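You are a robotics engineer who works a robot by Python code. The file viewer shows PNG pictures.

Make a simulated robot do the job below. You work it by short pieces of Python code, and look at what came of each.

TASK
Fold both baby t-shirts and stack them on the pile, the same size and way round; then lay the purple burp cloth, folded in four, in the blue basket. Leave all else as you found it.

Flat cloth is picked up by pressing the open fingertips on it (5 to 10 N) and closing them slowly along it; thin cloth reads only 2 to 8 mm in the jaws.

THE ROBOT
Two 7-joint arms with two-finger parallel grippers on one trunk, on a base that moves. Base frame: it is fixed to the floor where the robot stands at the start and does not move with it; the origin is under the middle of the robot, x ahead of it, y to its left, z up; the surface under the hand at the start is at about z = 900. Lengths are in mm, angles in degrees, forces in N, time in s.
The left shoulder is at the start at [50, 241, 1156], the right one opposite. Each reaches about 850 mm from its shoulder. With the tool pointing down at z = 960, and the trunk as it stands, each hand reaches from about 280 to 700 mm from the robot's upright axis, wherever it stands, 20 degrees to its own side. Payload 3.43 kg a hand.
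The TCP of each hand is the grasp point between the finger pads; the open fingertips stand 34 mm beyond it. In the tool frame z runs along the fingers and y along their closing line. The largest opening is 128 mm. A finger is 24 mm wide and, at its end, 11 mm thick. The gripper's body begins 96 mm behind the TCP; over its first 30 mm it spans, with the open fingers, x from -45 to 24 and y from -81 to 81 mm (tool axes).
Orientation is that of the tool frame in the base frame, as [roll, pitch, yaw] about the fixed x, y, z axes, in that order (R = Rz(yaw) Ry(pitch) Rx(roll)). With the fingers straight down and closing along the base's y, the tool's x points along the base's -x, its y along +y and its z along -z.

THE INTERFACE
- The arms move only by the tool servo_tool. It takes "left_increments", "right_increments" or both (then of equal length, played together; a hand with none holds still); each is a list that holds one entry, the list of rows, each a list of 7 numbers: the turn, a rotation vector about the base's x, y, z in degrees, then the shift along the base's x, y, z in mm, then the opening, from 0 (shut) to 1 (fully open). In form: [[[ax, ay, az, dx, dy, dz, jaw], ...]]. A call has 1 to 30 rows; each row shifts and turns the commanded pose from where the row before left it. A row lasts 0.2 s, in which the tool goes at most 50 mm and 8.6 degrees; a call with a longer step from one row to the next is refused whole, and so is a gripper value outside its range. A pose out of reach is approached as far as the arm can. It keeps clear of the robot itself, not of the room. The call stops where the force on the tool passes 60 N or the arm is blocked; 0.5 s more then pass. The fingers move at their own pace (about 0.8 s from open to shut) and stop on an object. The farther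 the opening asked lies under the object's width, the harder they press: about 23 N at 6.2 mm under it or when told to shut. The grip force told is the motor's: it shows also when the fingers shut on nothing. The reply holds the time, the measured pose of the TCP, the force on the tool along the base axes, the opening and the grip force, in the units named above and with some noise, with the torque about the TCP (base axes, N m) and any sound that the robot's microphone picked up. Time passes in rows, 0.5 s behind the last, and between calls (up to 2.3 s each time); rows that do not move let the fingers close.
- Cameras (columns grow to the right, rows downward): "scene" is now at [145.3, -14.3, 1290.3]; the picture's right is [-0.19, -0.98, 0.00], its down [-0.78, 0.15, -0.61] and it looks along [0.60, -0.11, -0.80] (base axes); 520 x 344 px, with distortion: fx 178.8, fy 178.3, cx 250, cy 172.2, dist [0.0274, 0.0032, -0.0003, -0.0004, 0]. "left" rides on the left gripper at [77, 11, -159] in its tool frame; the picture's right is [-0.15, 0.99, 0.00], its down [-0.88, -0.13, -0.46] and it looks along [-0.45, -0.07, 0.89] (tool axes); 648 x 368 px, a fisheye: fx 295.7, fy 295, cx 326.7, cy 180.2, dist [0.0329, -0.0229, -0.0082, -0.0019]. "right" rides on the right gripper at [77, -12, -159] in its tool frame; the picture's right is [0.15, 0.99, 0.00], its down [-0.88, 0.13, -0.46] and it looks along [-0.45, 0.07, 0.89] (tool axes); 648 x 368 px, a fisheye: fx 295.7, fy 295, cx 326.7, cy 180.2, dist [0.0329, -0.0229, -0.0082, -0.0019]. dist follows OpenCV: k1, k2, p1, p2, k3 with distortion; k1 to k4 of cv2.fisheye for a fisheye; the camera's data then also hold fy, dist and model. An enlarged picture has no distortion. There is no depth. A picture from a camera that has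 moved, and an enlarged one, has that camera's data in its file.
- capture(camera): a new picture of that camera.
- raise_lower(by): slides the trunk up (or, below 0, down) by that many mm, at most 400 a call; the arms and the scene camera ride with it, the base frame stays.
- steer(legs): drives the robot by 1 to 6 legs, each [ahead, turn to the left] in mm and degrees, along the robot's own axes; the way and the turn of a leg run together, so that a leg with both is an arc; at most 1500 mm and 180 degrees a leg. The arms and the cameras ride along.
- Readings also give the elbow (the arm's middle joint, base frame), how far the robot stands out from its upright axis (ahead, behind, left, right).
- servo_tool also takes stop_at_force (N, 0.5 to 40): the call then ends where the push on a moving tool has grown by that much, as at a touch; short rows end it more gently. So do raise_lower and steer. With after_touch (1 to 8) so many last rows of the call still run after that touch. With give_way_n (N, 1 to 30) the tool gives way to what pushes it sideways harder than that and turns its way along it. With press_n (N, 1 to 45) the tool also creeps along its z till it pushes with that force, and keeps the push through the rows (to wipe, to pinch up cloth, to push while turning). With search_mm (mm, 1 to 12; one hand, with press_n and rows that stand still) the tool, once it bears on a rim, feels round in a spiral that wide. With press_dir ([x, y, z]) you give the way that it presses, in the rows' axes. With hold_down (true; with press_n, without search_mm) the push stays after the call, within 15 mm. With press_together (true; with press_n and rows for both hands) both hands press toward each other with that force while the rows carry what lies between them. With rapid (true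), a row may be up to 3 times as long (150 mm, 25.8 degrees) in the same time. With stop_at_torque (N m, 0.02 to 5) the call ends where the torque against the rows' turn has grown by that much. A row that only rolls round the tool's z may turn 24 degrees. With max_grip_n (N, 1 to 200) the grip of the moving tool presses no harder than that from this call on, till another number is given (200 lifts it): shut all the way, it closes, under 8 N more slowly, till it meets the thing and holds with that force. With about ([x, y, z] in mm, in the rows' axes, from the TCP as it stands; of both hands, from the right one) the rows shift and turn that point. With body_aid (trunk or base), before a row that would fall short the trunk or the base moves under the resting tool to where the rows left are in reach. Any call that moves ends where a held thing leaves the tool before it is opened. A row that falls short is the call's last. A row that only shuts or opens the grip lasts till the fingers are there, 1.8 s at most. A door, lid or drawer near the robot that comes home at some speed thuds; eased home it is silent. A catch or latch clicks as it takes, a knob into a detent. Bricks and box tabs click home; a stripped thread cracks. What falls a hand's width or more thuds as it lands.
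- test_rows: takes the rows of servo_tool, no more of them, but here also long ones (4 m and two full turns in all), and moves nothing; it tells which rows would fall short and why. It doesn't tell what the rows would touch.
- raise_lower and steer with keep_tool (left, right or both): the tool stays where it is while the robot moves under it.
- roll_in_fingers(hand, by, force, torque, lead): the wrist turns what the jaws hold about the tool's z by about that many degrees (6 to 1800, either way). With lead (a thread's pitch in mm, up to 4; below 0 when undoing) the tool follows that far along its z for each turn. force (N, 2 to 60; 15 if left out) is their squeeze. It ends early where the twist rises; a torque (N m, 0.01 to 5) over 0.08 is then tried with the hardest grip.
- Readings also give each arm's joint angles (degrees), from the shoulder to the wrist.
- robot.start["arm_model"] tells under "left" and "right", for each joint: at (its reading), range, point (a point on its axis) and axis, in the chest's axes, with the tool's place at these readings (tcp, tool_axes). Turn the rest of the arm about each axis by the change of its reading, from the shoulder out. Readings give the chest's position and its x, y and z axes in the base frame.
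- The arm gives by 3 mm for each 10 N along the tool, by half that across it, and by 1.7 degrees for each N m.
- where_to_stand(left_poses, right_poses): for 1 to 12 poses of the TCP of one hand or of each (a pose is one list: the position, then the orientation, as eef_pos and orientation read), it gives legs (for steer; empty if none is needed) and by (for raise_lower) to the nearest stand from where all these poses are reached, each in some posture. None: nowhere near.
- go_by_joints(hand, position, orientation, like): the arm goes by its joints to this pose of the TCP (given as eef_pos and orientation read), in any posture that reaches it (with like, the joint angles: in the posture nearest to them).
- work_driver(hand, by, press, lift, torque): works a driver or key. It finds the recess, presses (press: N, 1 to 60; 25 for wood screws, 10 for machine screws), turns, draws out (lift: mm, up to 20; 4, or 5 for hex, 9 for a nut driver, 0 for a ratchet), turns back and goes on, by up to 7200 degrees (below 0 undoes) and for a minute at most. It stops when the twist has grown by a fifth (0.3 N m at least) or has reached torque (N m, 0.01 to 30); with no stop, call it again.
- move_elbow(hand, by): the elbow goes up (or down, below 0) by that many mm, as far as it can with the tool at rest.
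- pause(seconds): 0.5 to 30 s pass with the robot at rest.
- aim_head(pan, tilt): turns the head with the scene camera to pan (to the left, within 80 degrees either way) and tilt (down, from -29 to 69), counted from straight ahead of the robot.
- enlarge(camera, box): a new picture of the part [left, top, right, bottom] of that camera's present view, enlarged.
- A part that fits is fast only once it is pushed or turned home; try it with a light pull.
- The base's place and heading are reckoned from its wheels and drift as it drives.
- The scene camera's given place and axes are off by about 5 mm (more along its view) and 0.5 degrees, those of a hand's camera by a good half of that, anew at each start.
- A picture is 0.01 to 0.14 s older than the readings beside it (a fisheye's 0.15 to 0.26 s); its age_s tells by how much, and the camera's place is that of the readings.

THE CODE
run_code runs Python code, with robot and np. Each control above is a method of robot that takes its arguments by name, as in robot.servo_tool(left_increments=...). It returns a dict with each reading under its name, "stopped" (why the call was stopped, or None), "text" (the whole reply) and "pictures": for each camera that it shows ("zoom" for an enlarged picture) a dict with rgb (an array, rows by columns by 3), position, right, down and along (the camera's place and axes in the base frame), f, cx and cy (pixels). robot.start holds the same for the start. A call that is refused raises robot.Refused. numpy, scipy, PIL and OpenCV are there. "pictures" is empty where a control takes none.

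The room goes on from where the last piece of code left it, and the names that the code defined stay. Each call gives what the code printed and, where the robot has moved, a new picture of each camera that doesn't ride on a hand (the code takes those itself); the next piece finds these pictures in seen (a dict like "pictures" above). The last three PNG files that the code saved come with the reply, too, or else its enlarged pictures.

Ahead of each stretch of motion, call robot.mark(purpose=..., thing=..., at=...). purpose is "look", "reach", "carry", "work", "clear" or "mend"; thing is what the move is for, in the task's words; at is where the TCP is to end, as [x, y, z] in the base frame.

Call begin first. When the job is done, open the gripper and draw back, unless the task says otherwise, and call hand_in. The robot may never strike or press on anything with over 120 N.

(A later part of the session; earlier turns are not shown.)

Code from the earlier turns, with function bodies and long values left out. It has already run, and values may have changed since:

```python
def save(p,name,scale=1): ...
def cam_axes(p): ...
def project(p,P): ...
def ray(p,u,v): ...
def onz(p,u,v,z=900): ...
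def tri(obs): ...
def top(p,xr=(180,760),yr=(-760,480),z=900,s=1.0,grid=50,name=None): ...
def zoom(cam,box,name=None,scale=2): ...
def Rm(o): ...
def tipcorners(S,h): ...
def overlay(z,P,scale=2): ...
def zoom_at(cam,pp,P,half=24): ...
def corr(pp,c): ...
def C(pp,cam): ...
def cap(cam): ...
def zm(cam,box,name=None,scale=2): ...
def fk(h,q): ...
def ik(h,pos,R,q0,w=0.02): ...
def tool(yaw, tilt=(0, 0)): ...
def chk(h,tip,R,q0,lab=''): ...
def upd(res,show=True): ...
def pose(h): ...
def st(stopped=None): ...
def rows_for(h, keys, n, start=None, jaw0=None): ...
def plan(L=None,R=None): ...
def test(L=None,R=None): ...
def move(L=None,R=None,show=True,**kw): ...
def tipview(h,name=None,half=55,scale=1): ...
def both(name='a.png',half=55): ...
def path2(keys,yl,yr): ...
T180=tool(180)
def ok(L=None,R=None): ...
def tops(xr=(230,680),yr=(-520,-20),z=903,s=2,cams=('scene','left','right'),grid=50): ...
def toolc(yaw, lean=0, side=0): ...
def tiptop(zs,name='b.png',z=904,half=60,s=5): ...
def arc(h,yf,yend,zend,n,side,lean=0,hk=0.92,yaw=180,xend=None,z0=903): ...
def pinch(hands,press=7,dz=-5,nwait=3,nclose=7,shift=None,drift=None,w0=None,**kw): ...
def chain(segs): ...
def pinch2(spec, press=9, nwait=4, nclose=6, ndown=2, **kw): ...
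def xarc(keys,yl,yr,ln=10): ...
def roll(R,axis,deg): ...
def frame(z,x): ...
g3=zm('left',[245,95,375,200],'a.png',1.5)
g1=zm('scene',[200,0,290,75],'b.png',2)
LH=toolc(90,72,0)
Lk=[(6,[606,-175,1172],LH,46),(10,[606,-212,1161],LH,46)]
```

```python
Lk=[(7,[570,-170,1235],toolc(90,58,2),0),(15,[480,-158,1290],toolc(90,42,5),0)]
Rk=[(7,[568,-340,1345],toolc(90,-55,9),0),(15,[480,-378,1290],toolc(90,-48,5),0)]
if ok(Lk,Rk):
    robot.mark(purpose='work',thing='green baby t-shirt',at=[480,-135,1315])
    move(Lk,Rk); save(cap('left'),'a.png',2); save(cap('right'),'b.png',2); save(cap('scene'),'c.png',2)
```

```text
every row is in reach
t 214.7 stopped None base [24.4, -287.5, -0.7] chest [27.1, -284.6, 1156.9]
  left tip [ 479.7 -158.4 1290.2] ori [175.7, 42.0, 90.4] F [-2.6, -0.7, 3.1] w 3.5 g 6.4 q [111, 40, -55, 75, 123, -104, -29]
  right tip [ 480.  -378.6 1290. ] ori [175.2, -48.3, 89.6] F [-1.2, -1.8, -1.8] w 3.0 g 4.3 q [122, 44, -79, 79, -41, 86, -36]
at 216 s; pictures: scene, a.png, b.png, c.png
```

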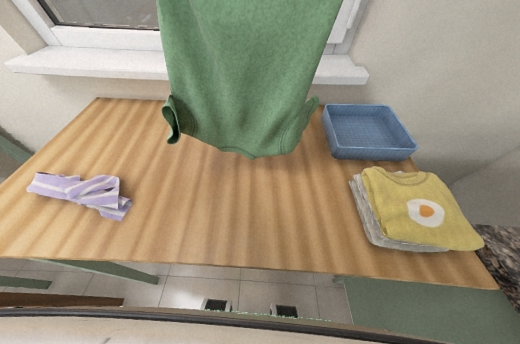

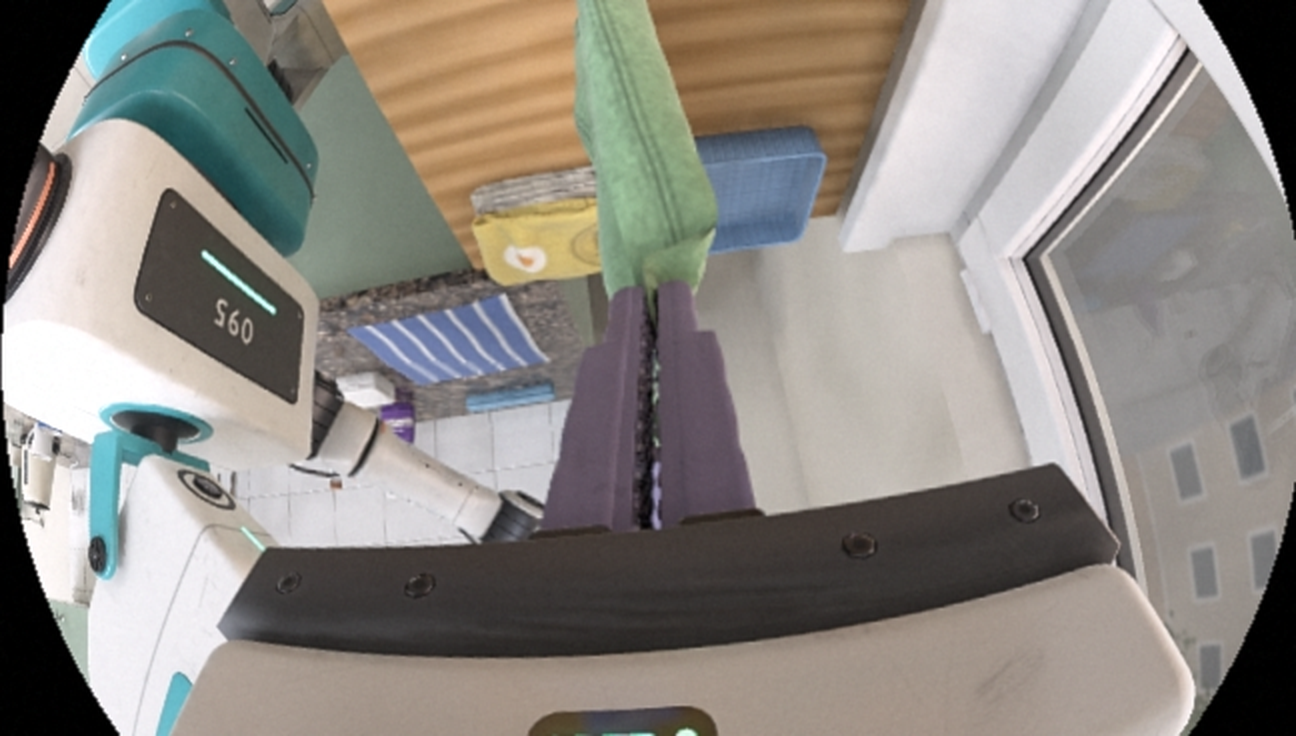

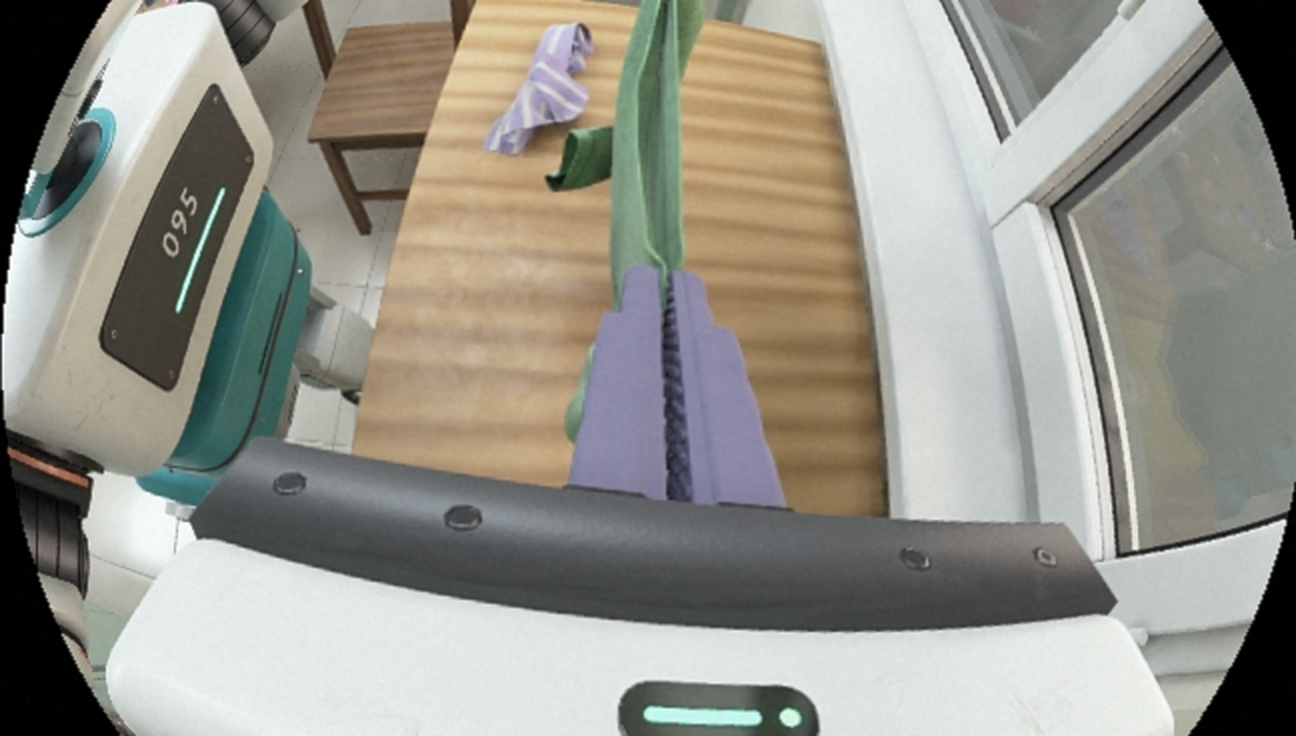

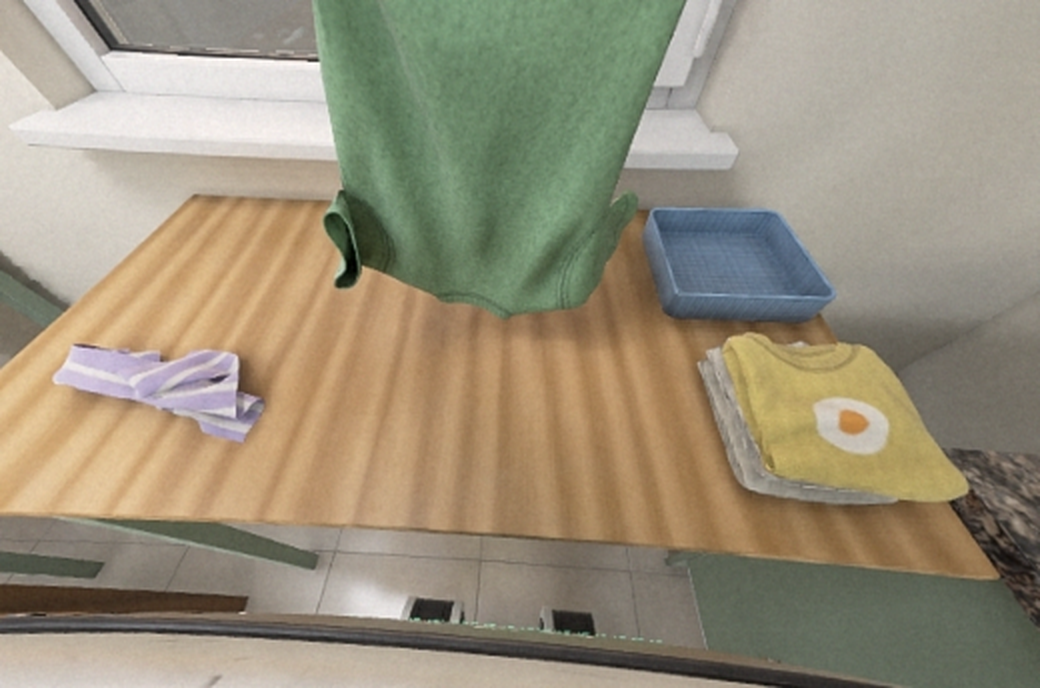

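```python
g1=zm('scene',[150,50,340,175],'a.png',2); g3=zm('left',[270,0,380,70],'b.png',1.5); g2=zm('right',[240,0,400,110],'c.png',1.5)
for uv in[(505,318),(440,297),(580,305),(632,192),(345,288)]:
    r_=ray(cap('scene'),uv[0]/2,uv[1]/2); o=cap('scene')['position']; print(uv,[(o+r_*(x-o[0])/r_[0]).round(0) for x in(440,480,520,560)])
```

```text
(505, 318) [array([ 440., -279.,  987.]), array([ 480., -278.,  942.]), array([ 520., -277.,  896.]), array([ 560., -276.,  851.])]
(440, 297) [array([ 440., -210., 1017.]), array([ 480., -199.,  976.]), array([ 520., -187.,  935.]), array([ 560., -176.,  894.])]
(580, 305) [array([ 440., -358., 1012.]), array([ 480., -368.,  970.]), array([ 520., -379.,  928.]), array([ 560., -390.,  887.])]
(632, 192) [array([ 440., -375., 1137.]), array([ 480., -388., 1115.]), array([ 520., -401., 1092.]), array([ 560., -415., 1069.])]
(345, 288) [array([ 440., -113., 1025.]), array([480., -87., 986.]), array([520., -60., 946.]), array([560., -34., 906.])]
at 217 s; pictures: a.png, b.png, c.png
```

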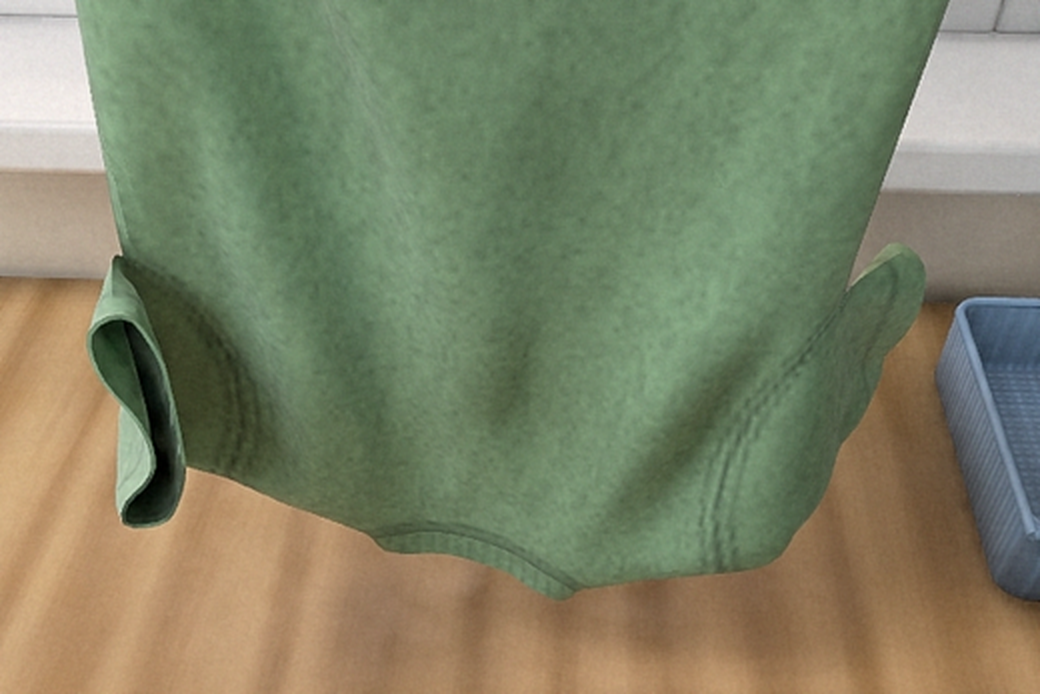

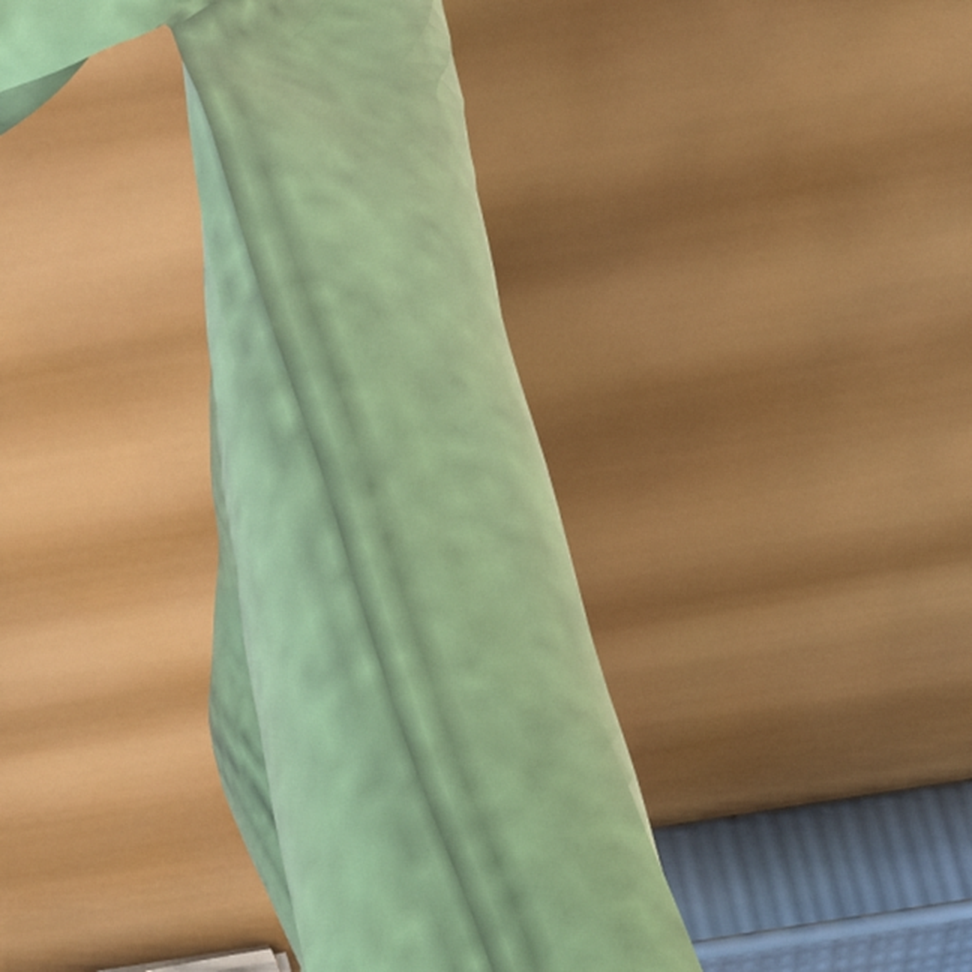

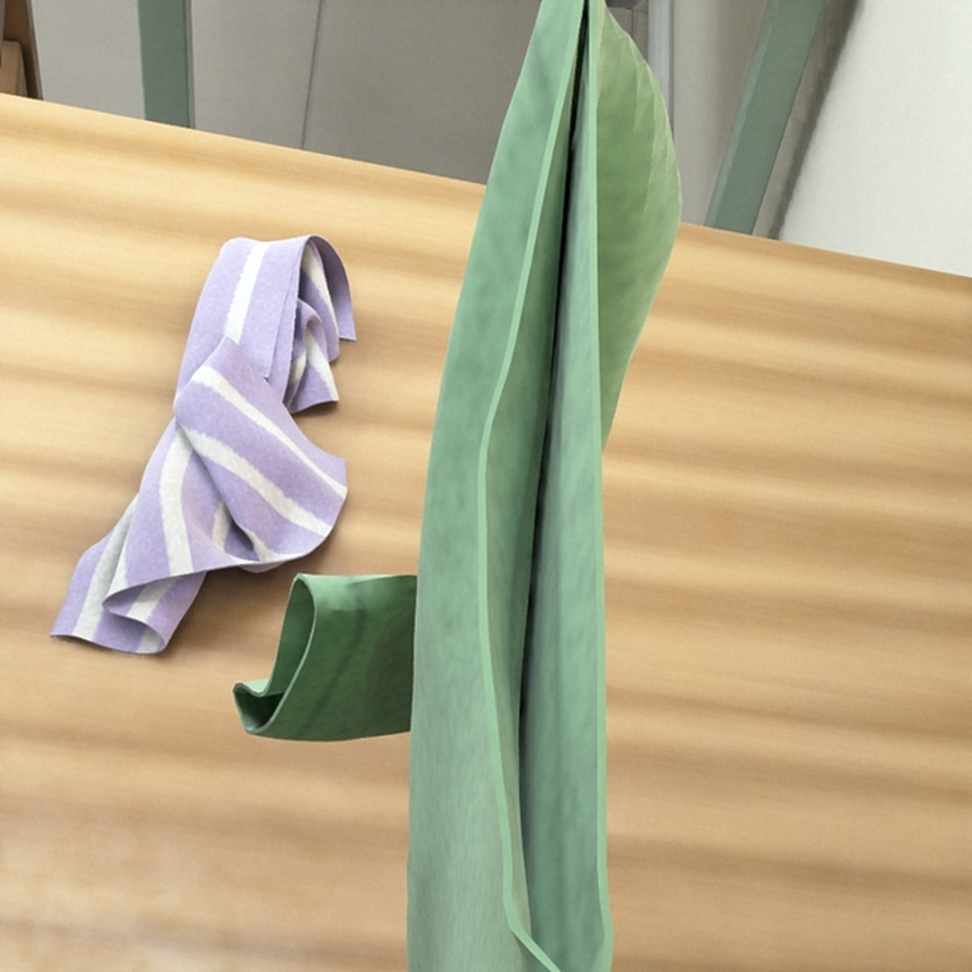

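```python
def lay(keys,half=111,dzl=0):
    return ([(t,[x,yc+half,z+dzl*min(1,(z-915)/200)],toolc(90,ln,sd),j) for t,x,yc,z,ln,sd,j in keys],
            [(t,[x,yc-half,z],toolc(90,-ln,sd),j) for t,x,yc,z,ln,sd,j in keys])
for x0 in(265,280):
    Lk,Rk=lay([(9,x0,-318,1285,50,-8,0),(12,x0+8,-316,1245,48,-10,0),(17,x0+85,-296,1170,44,-12,0),(22,470,-275,1060,38,-12,0),(27,585,-263,950,28,-8,0),(30,618,-262,920,22,-5,0)],dzl=-12)
    print(x0); ok(Lk,Rk)
```

```text
265
every row is in reach
280
every row is in reach
at 217 s; pictures: scene
```

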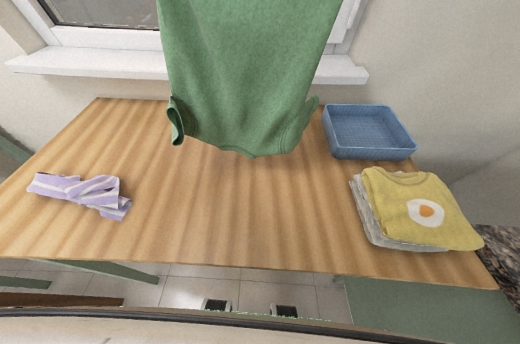

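```python
Lk,Rk=lay([(12,272,-318,1275,50,-8,0)],dzl=-12)
if ok(Lk,Rk):
    robot.mark(purpose='work',thing='green baby t-shirt',at=[622,-138,950])
    move(Lk,Rk,show=False); save(cap('scene'),'a.png',2)
    Lk,Rk=lay([(3,280,-316,1245,48,-10,0),(8,355,-298,1175,44,-12,0),(14,470,-276,1062,38,-12,0),(20,585,-263,955,28,-8,0),(24,620,-262,920,22,-5,0)],dzl=-12)
    if ok(Lk,Rk):
        move(Lk,Rk); zs=zm('scene',[140,110,340,270],'b.png'); top(zs,xr=(230,680),yr=(-520,-20),z=903,s=2,name='c.png',grid=20)
```

```text
every row is in reach
every row is in reach
t 225.5 stopped None base [24.4, -287.4, -0.7] chest [26.8, -284.5, 1156.7]
  left tip [ 620.2 -151.1  920.5] ori [-175.0, 22.2, 90.3] F [-1.1, 1.0, 3.0] w 3.5 g 6.4 q [84, 26, -74, 54, 100, -92, -62]
  right tip [ 619.9 -373.6  920.3] ori [-175.1, -21.9, 89.8] F [-0.7, -0.1, -0.1] w 3.0 g 4.4 q [94, 18, -97, 49, -61, 82, -63]
at 226 s; pictures: scene, a.png, b.png, c.png
```

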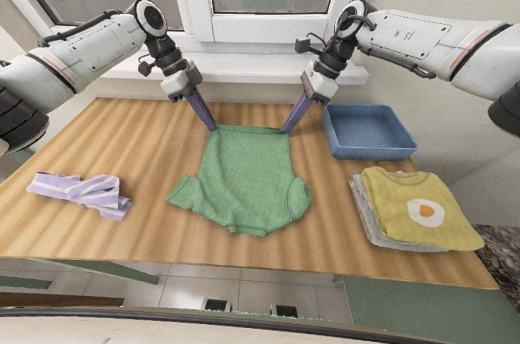

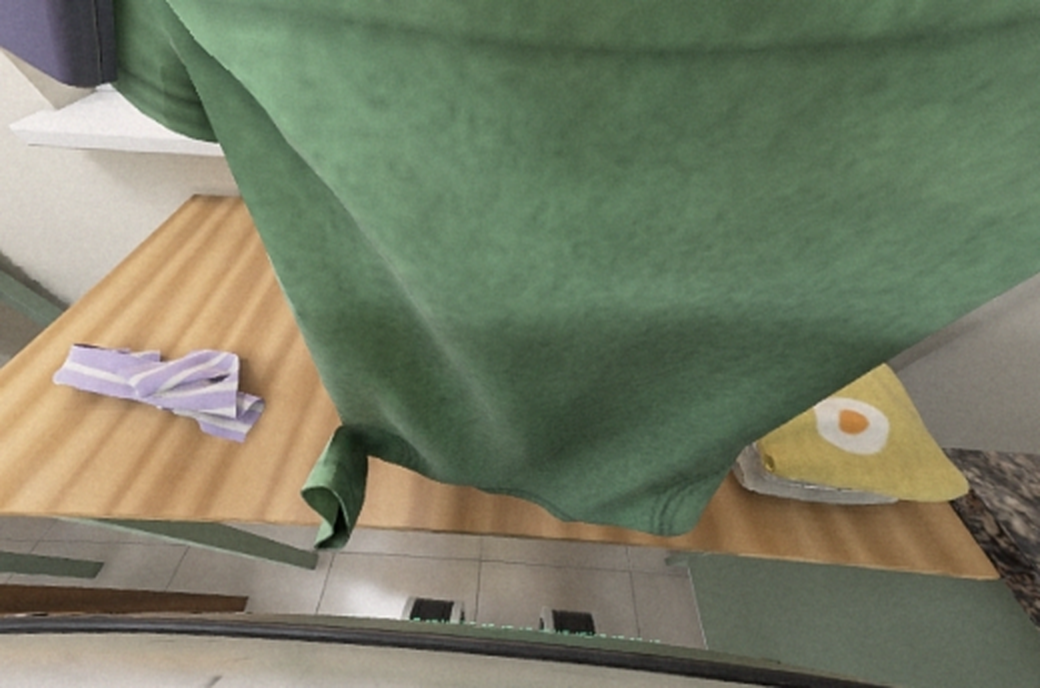

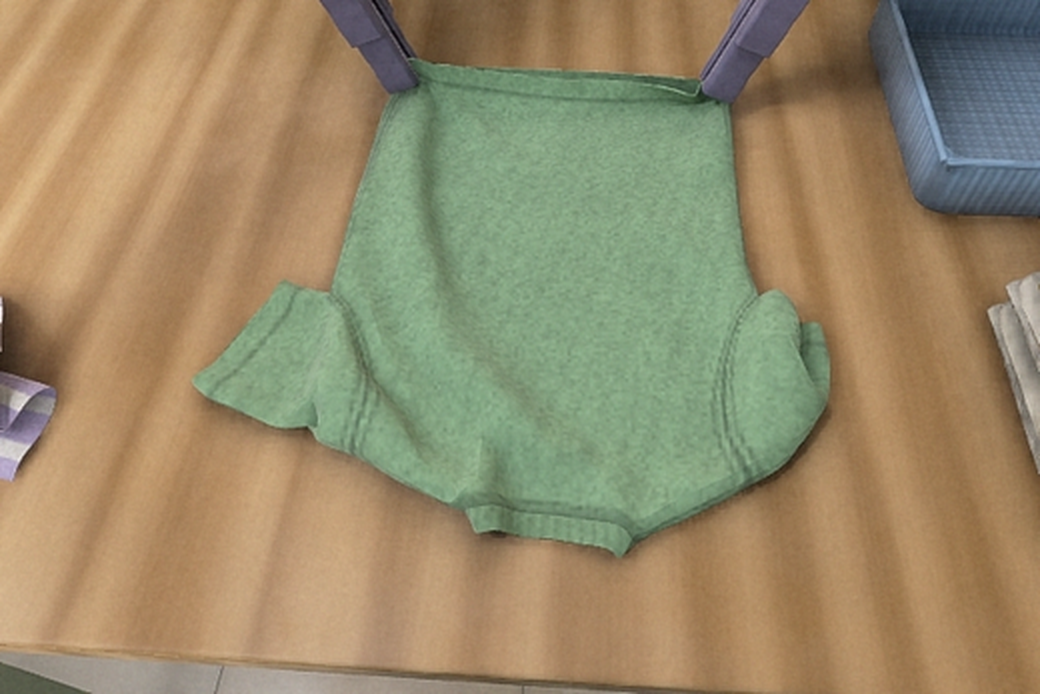

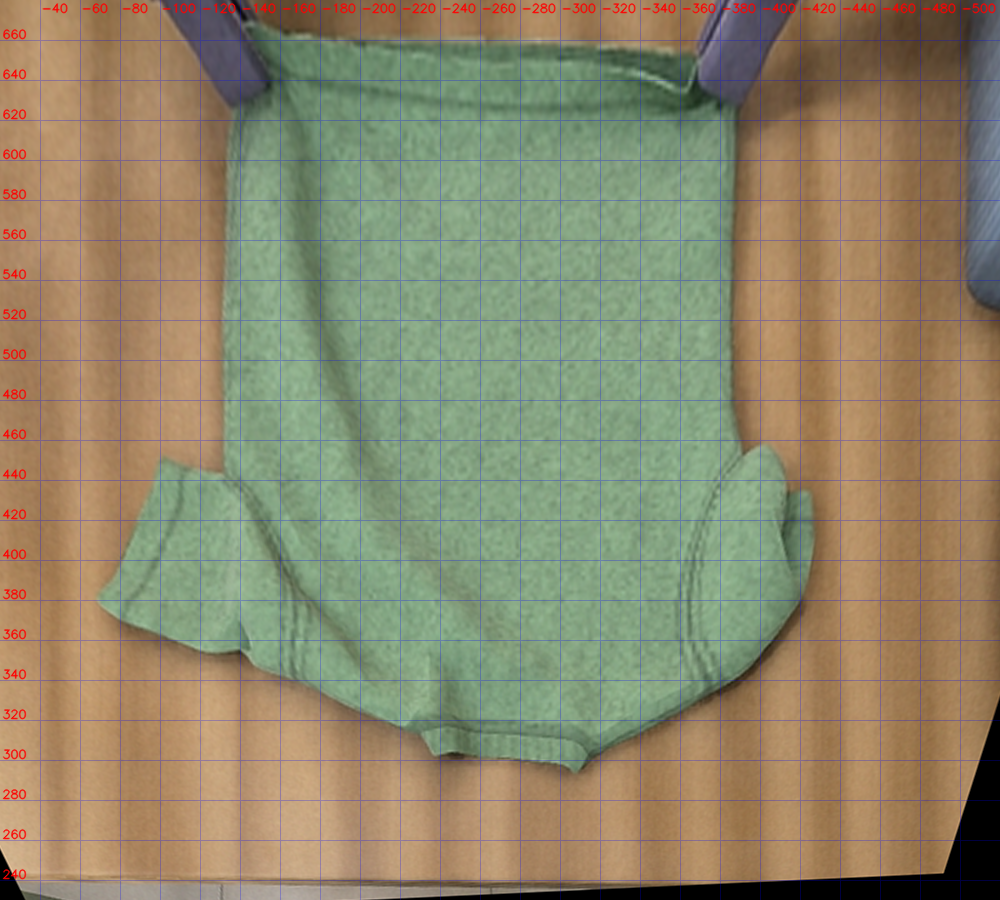

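```python
pl,Rl=pose('left'); pr,Rr=pose('right')
Lk=[(3,[615,-150,913],None,0),(7,[622,-149,914],None,24),(10,[640,-144,930],toolc(90,20,0),24),(20,[600,-200,1000],toolc(140,6,0),30)]
Rk=[(3,[620,-374,913],None,0),(7,[627,-375,914],None,24),(10,[642,-380,930],toolc(90,-20,2),24),(20,[470,-400,1010],toolc(140,-4,0),30)]
if ok(Lk,Rk):
    robot.mark(purpose='clear',thing='green baby t-shirt',at=[600,-200,1034])
    move(Lk,Rk,show=False)
    robot.mark(purpose='reach',thing='green baby t-shirt',at=[618,-148,937])
    res=robot.steer(legs=[[0,10.5]]); upd(res)
    zs=zm('scene',[170,110,380,280],'b.png'); top(zs,xr=(230,680),yr=(-520,-20),z=903,s=2,name='c.png',grid=20); top(cap('left'),xr=(230,680),yr=(-520,-20),z=903,s=2,name='a.png',grid=20);
```

```text
every row is in reach
t 231.6 stopped None base [26.9, -283.7, 9.5] chest [26.9, -284.3, 1157.4]
  left tip [ 574.8  -97.1 1000.1] ori [180.0, 5.7, 150.2] F [-1.1, -0.4, 0.3] w 30.6 g 0.0 q [98, 19, -82, 68, 92, -97, 10]
  right tip [ 483.7 -318.1 1009.6] ori [179.8, -4.2, 150.7] F [0.0, 0.3, -0.8] w 29.9 g 0.1 q [112, 30, -98, 94, -66, 91, -78]
at 232 s; pictures: scene, b.png, c.png, a.png
```

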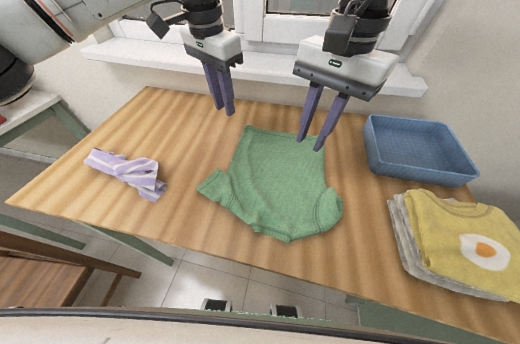

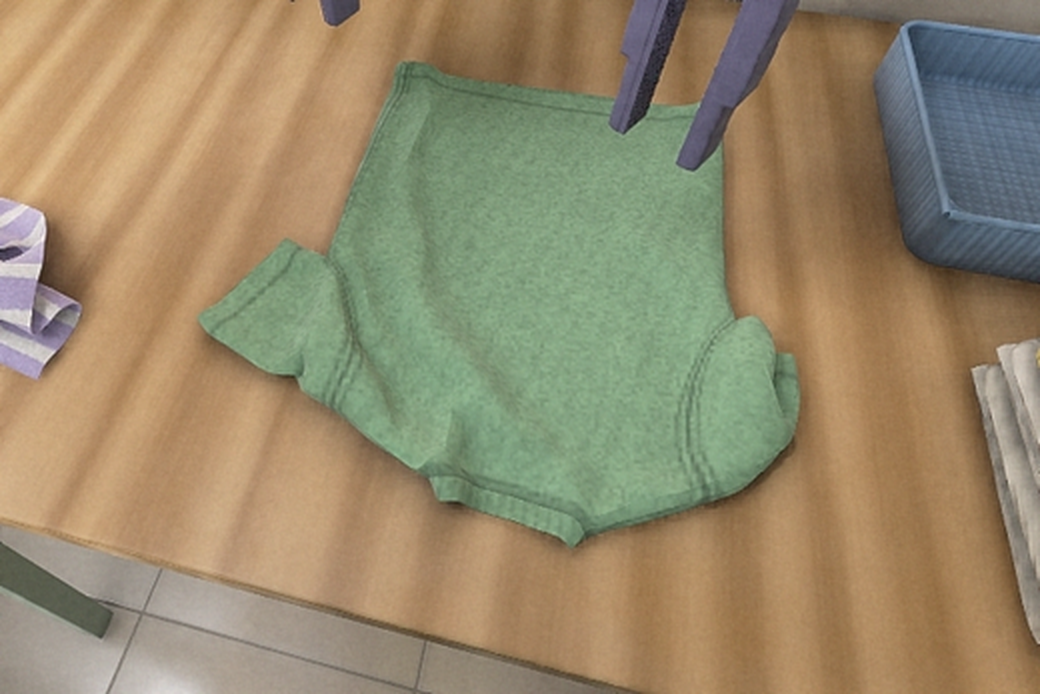

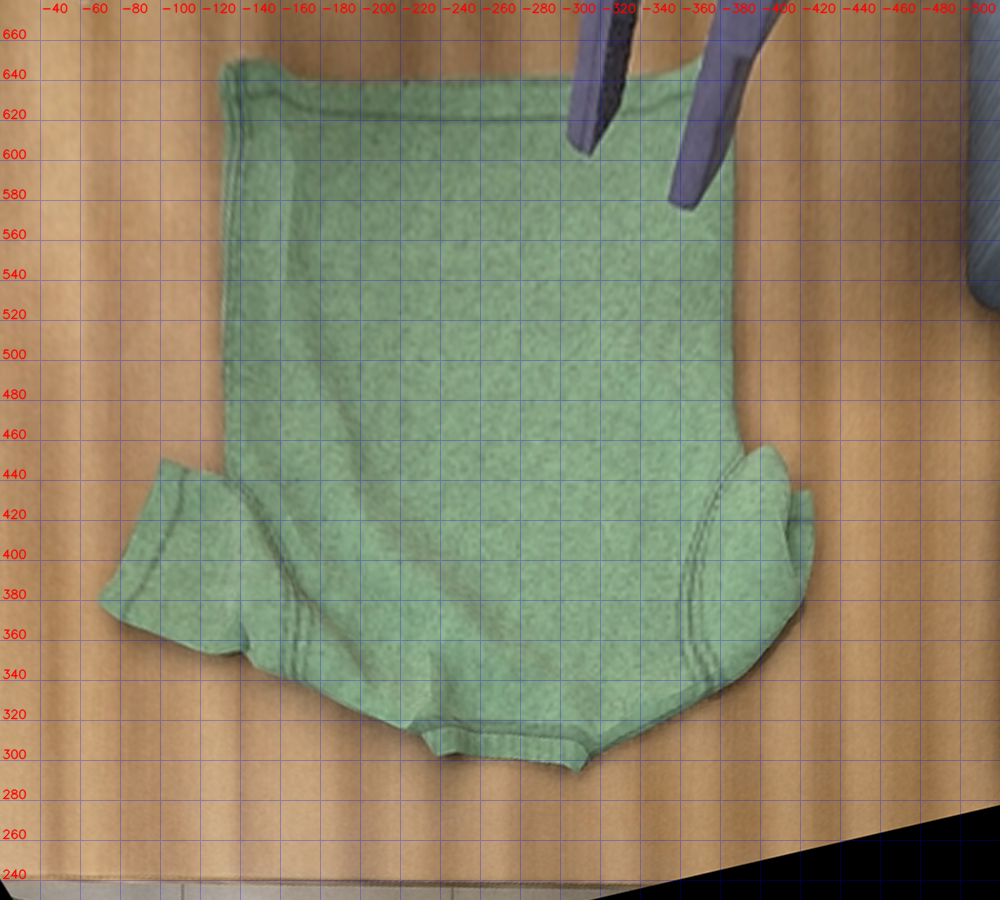

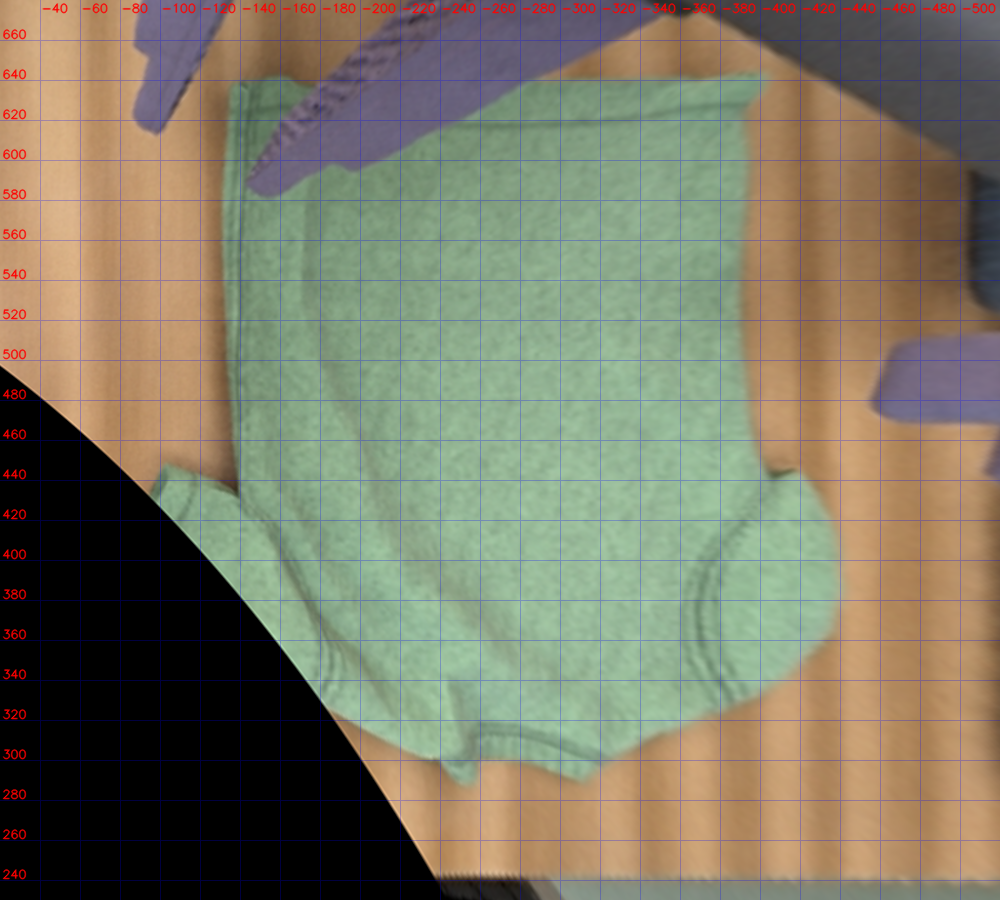

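```python
Lk=[(10,[614,-140,950],toolc(178,5),26),(14,[618,-149,912],toolc(180,4),26)]
Rk=[(10,[392,-115,955],toolc(178),30),(14,[394,-99,912],T180,30)]
if ok(Lk,Rk):
    move(Lk,Rk); a,b=both(half=70); tiptop({'left':a,'right':b})
```

```text
every row is in reach
t 234.8 stopped None base [26.9, -283.7, 9.5] chest [26.9, -284.6, 1158.9]
  left tip [ 617.6 -149.5  912. ] ori [179.8, 4.1, 180.0] F [-2.2, -0.2, 1.7] w 27.6 g 0.2 q [91, 3, -86, 48, 86, -90, 36]
  right tip [394.5 -99.5 911.8] ori [-179.9, 0.0, 179.9] F [-0.4, 0.5, 0.4] w 29.9 g 0.1 q [102, -9, -100, 78, -76, 82, -86]
at 235 s; pictures: scene, a.png, b.png
```

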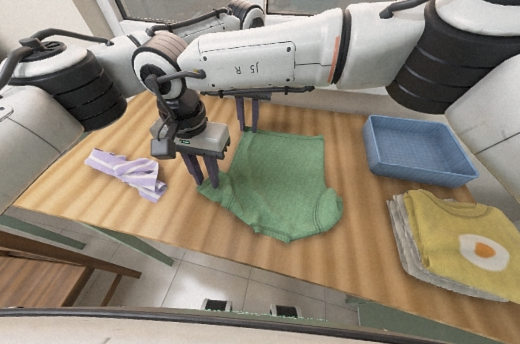

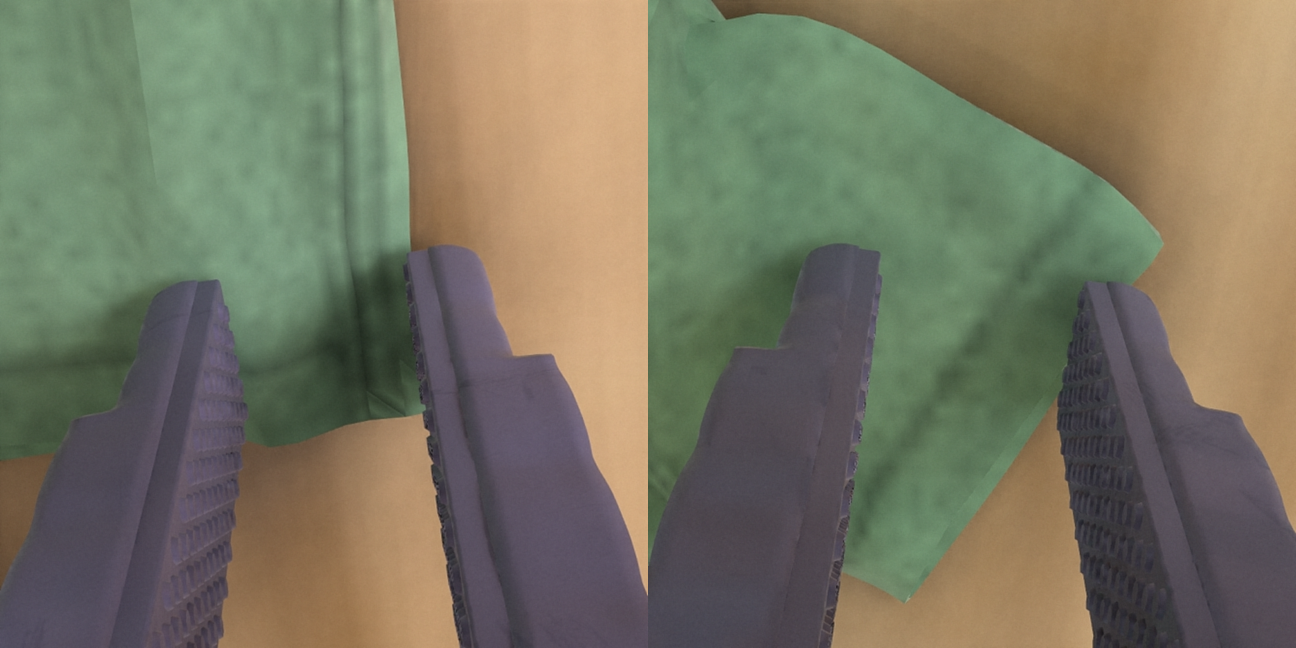

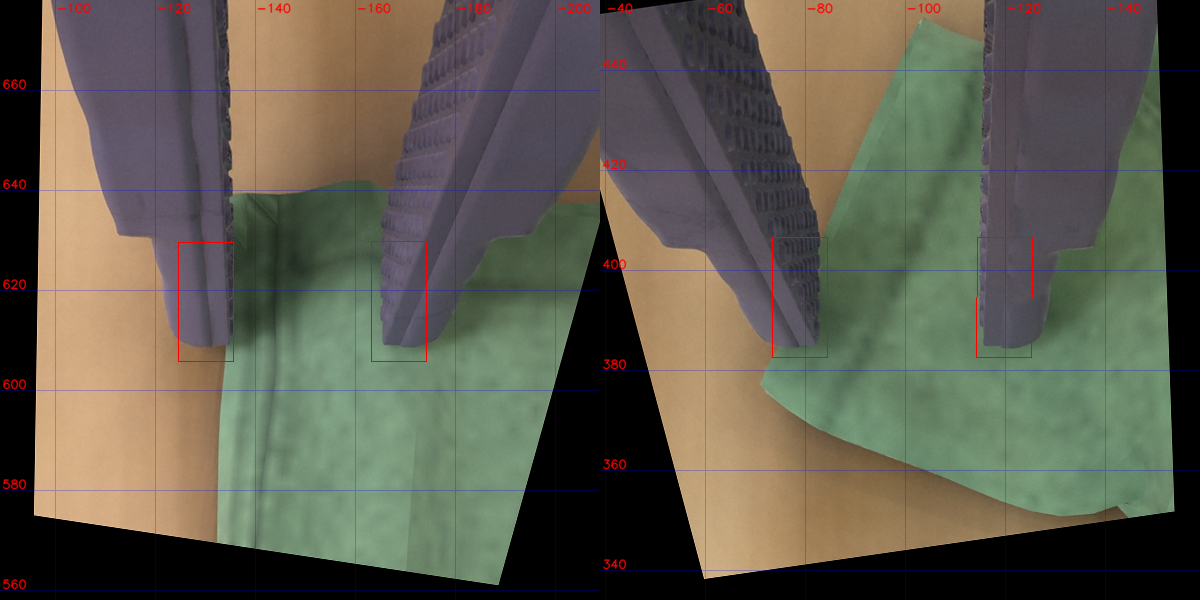

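```python
res=pinch2({'left':([618,-153,905],toolc(180,4)),'right':([391,-99,905],T180)},press=8,nclose=5)
pl,Rl=pose('left'); pr,Rr=pose('right')
Lk=[(4,pl+[0,1,8],None,0)]; Rk=[(4,pr+[-4,14,10],toolc(180,0,4),0)]
if ok(Lk,Rk):
    robot.mark(purpose='work',thing='green baby t-shirt',at=[390,-275,950])
    move(Lk,Rk)
a,b=both(half=70); zs=zm('scene',[170,110,380,280]); top(zs,xr=(230,680),yr=(-520,-20),z=903,s=2,name='c.png',grid=20);
```

```text
t 243.2 stopped None base [26.8, -283.7, 9.5] chest [25.9, -285.1, 1158.8]
  left tip [ 618.4 -153.4  903.9] ori [-179.8, 3.9, -179.9] F [0.0, -0.5, 9.0] w 2.8 g 22.8 q [90, 2, -86, 47, 85, -90, 35]
  right tip [389.9 -98.3 902.5] ori [179.7, 0.1, -179.8] F [-0.4, 0.1, 8.4] w 6.2 g 3.5 q [101, -9, -100, 78, -76, 80, -85]
every row is in reach
t 244.5 stopped None base [26.9, -283.7, 9.5] chest [27.0, -284.5, 1158.7]
  left tip [ 618.8 -151.5  908.3] ori [-179.9, 3.8, -179.9] F [-0.4, 1.0, 0.5] w 2.5 g 23.2 q [90, 2, -86, 47, 85, -90, 35]
  right tip [386.3 -85.1 908.3] ori [176.2, -0.3, -179.8] F [0.6, -0.6, -2.2] w 3.0 g 22.8 q [101, -8, -99, 80, -77, 78, -84]
at 244 s; pictures: scene, a.png, c.png
```

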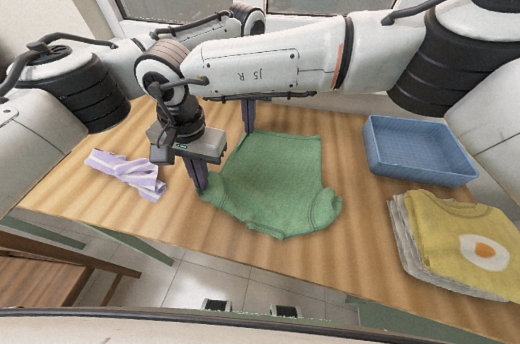

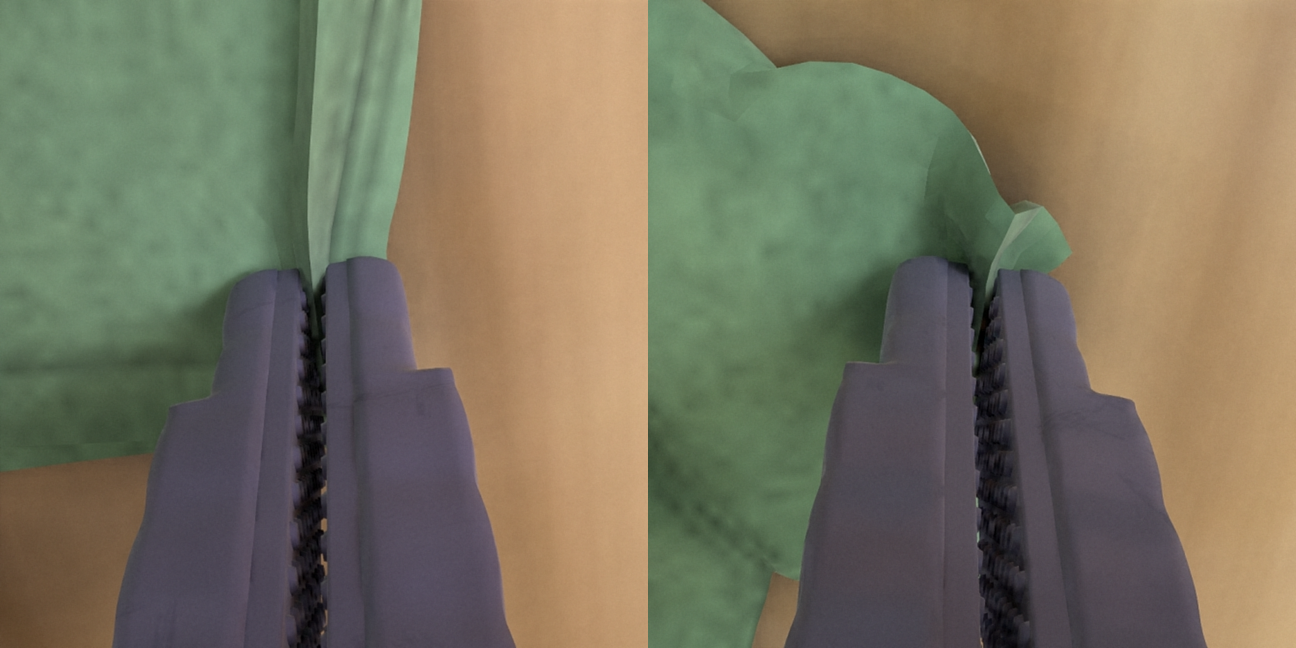

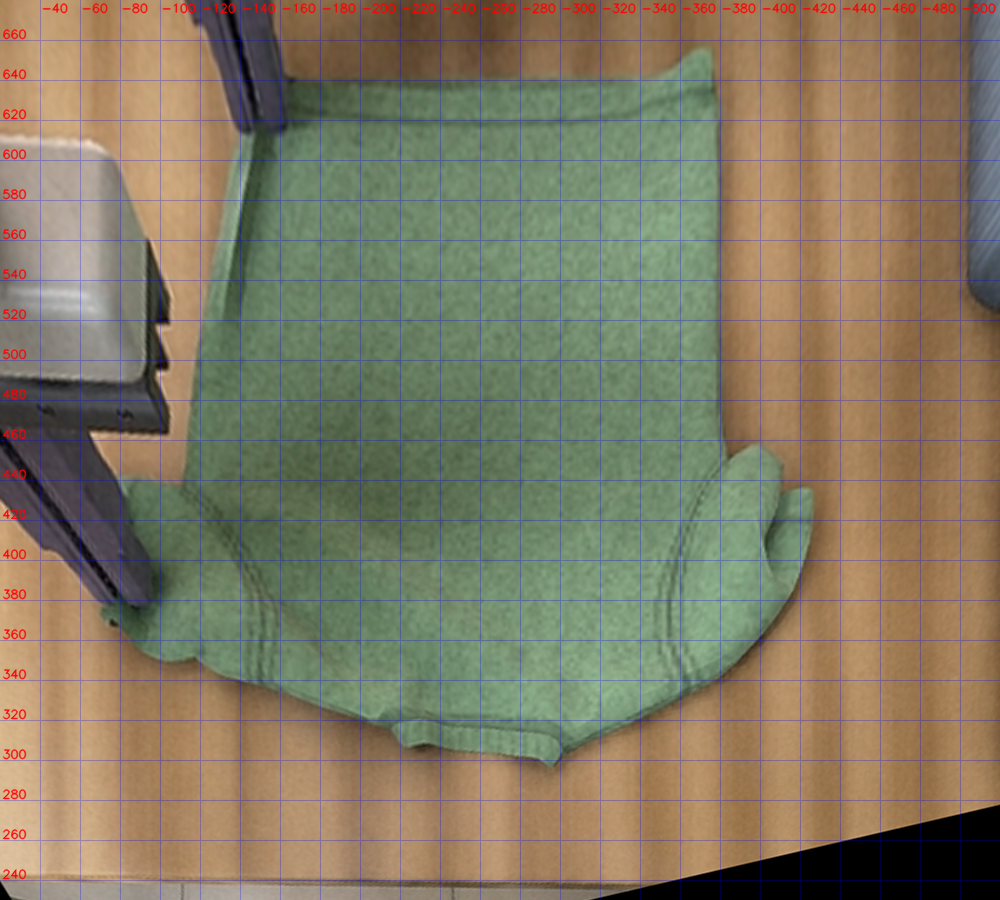

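```python
Lk=[(4,[618,-158,926],toolc(180,5,3),0),(8,[618,-176,936],toolc(180,7,6),0),(12,[618,-195,930],toolc(180,8,9),0),(16,[618,-204,917],toolc(180,9,11),0)]
Rk=[(4,[386,-110,965],toolc(180,0,8),0),(8,[386,-172,992],toolc(180,0,13),0),(12,[386,-233,970],toolc(180,0,18),0),(16,[386,-258,918],toolc(180,0,22),0)]
if ok(Lk,Rk):
    move(Lk,Rk); zs=zm('scene',[190,110,380,260],'b.png'); top(zs,xr=(260,680),yr=(-460,-100),z=908,s=2.5,name='c.png',grid=20); a,b=both(half=100)
```

```text
every row is in reach
t 248.0 stopped None base [26.9, -283.7, 9.5] chest [27.0, -284.4, 1158.0]
  left tip [ 617.9 -203.6  916.9] ori [169.4, 9.0, -180.0] F [-1.8, -1.0, 1.0] w 2.5 g 22.9 q [92, -10, -90, 44, 78, -92, 44]
  right tip [ 385.8 -257.2  917.6] ori [158.3, 0.0, 179.5] F [0.2, 0.4, -0.6] w 3.0 g 22.8 q [98, 40, -96, 126, -88, 64, -84]
at 248 s; pictures: scene, b.png, c.png, a.png
```

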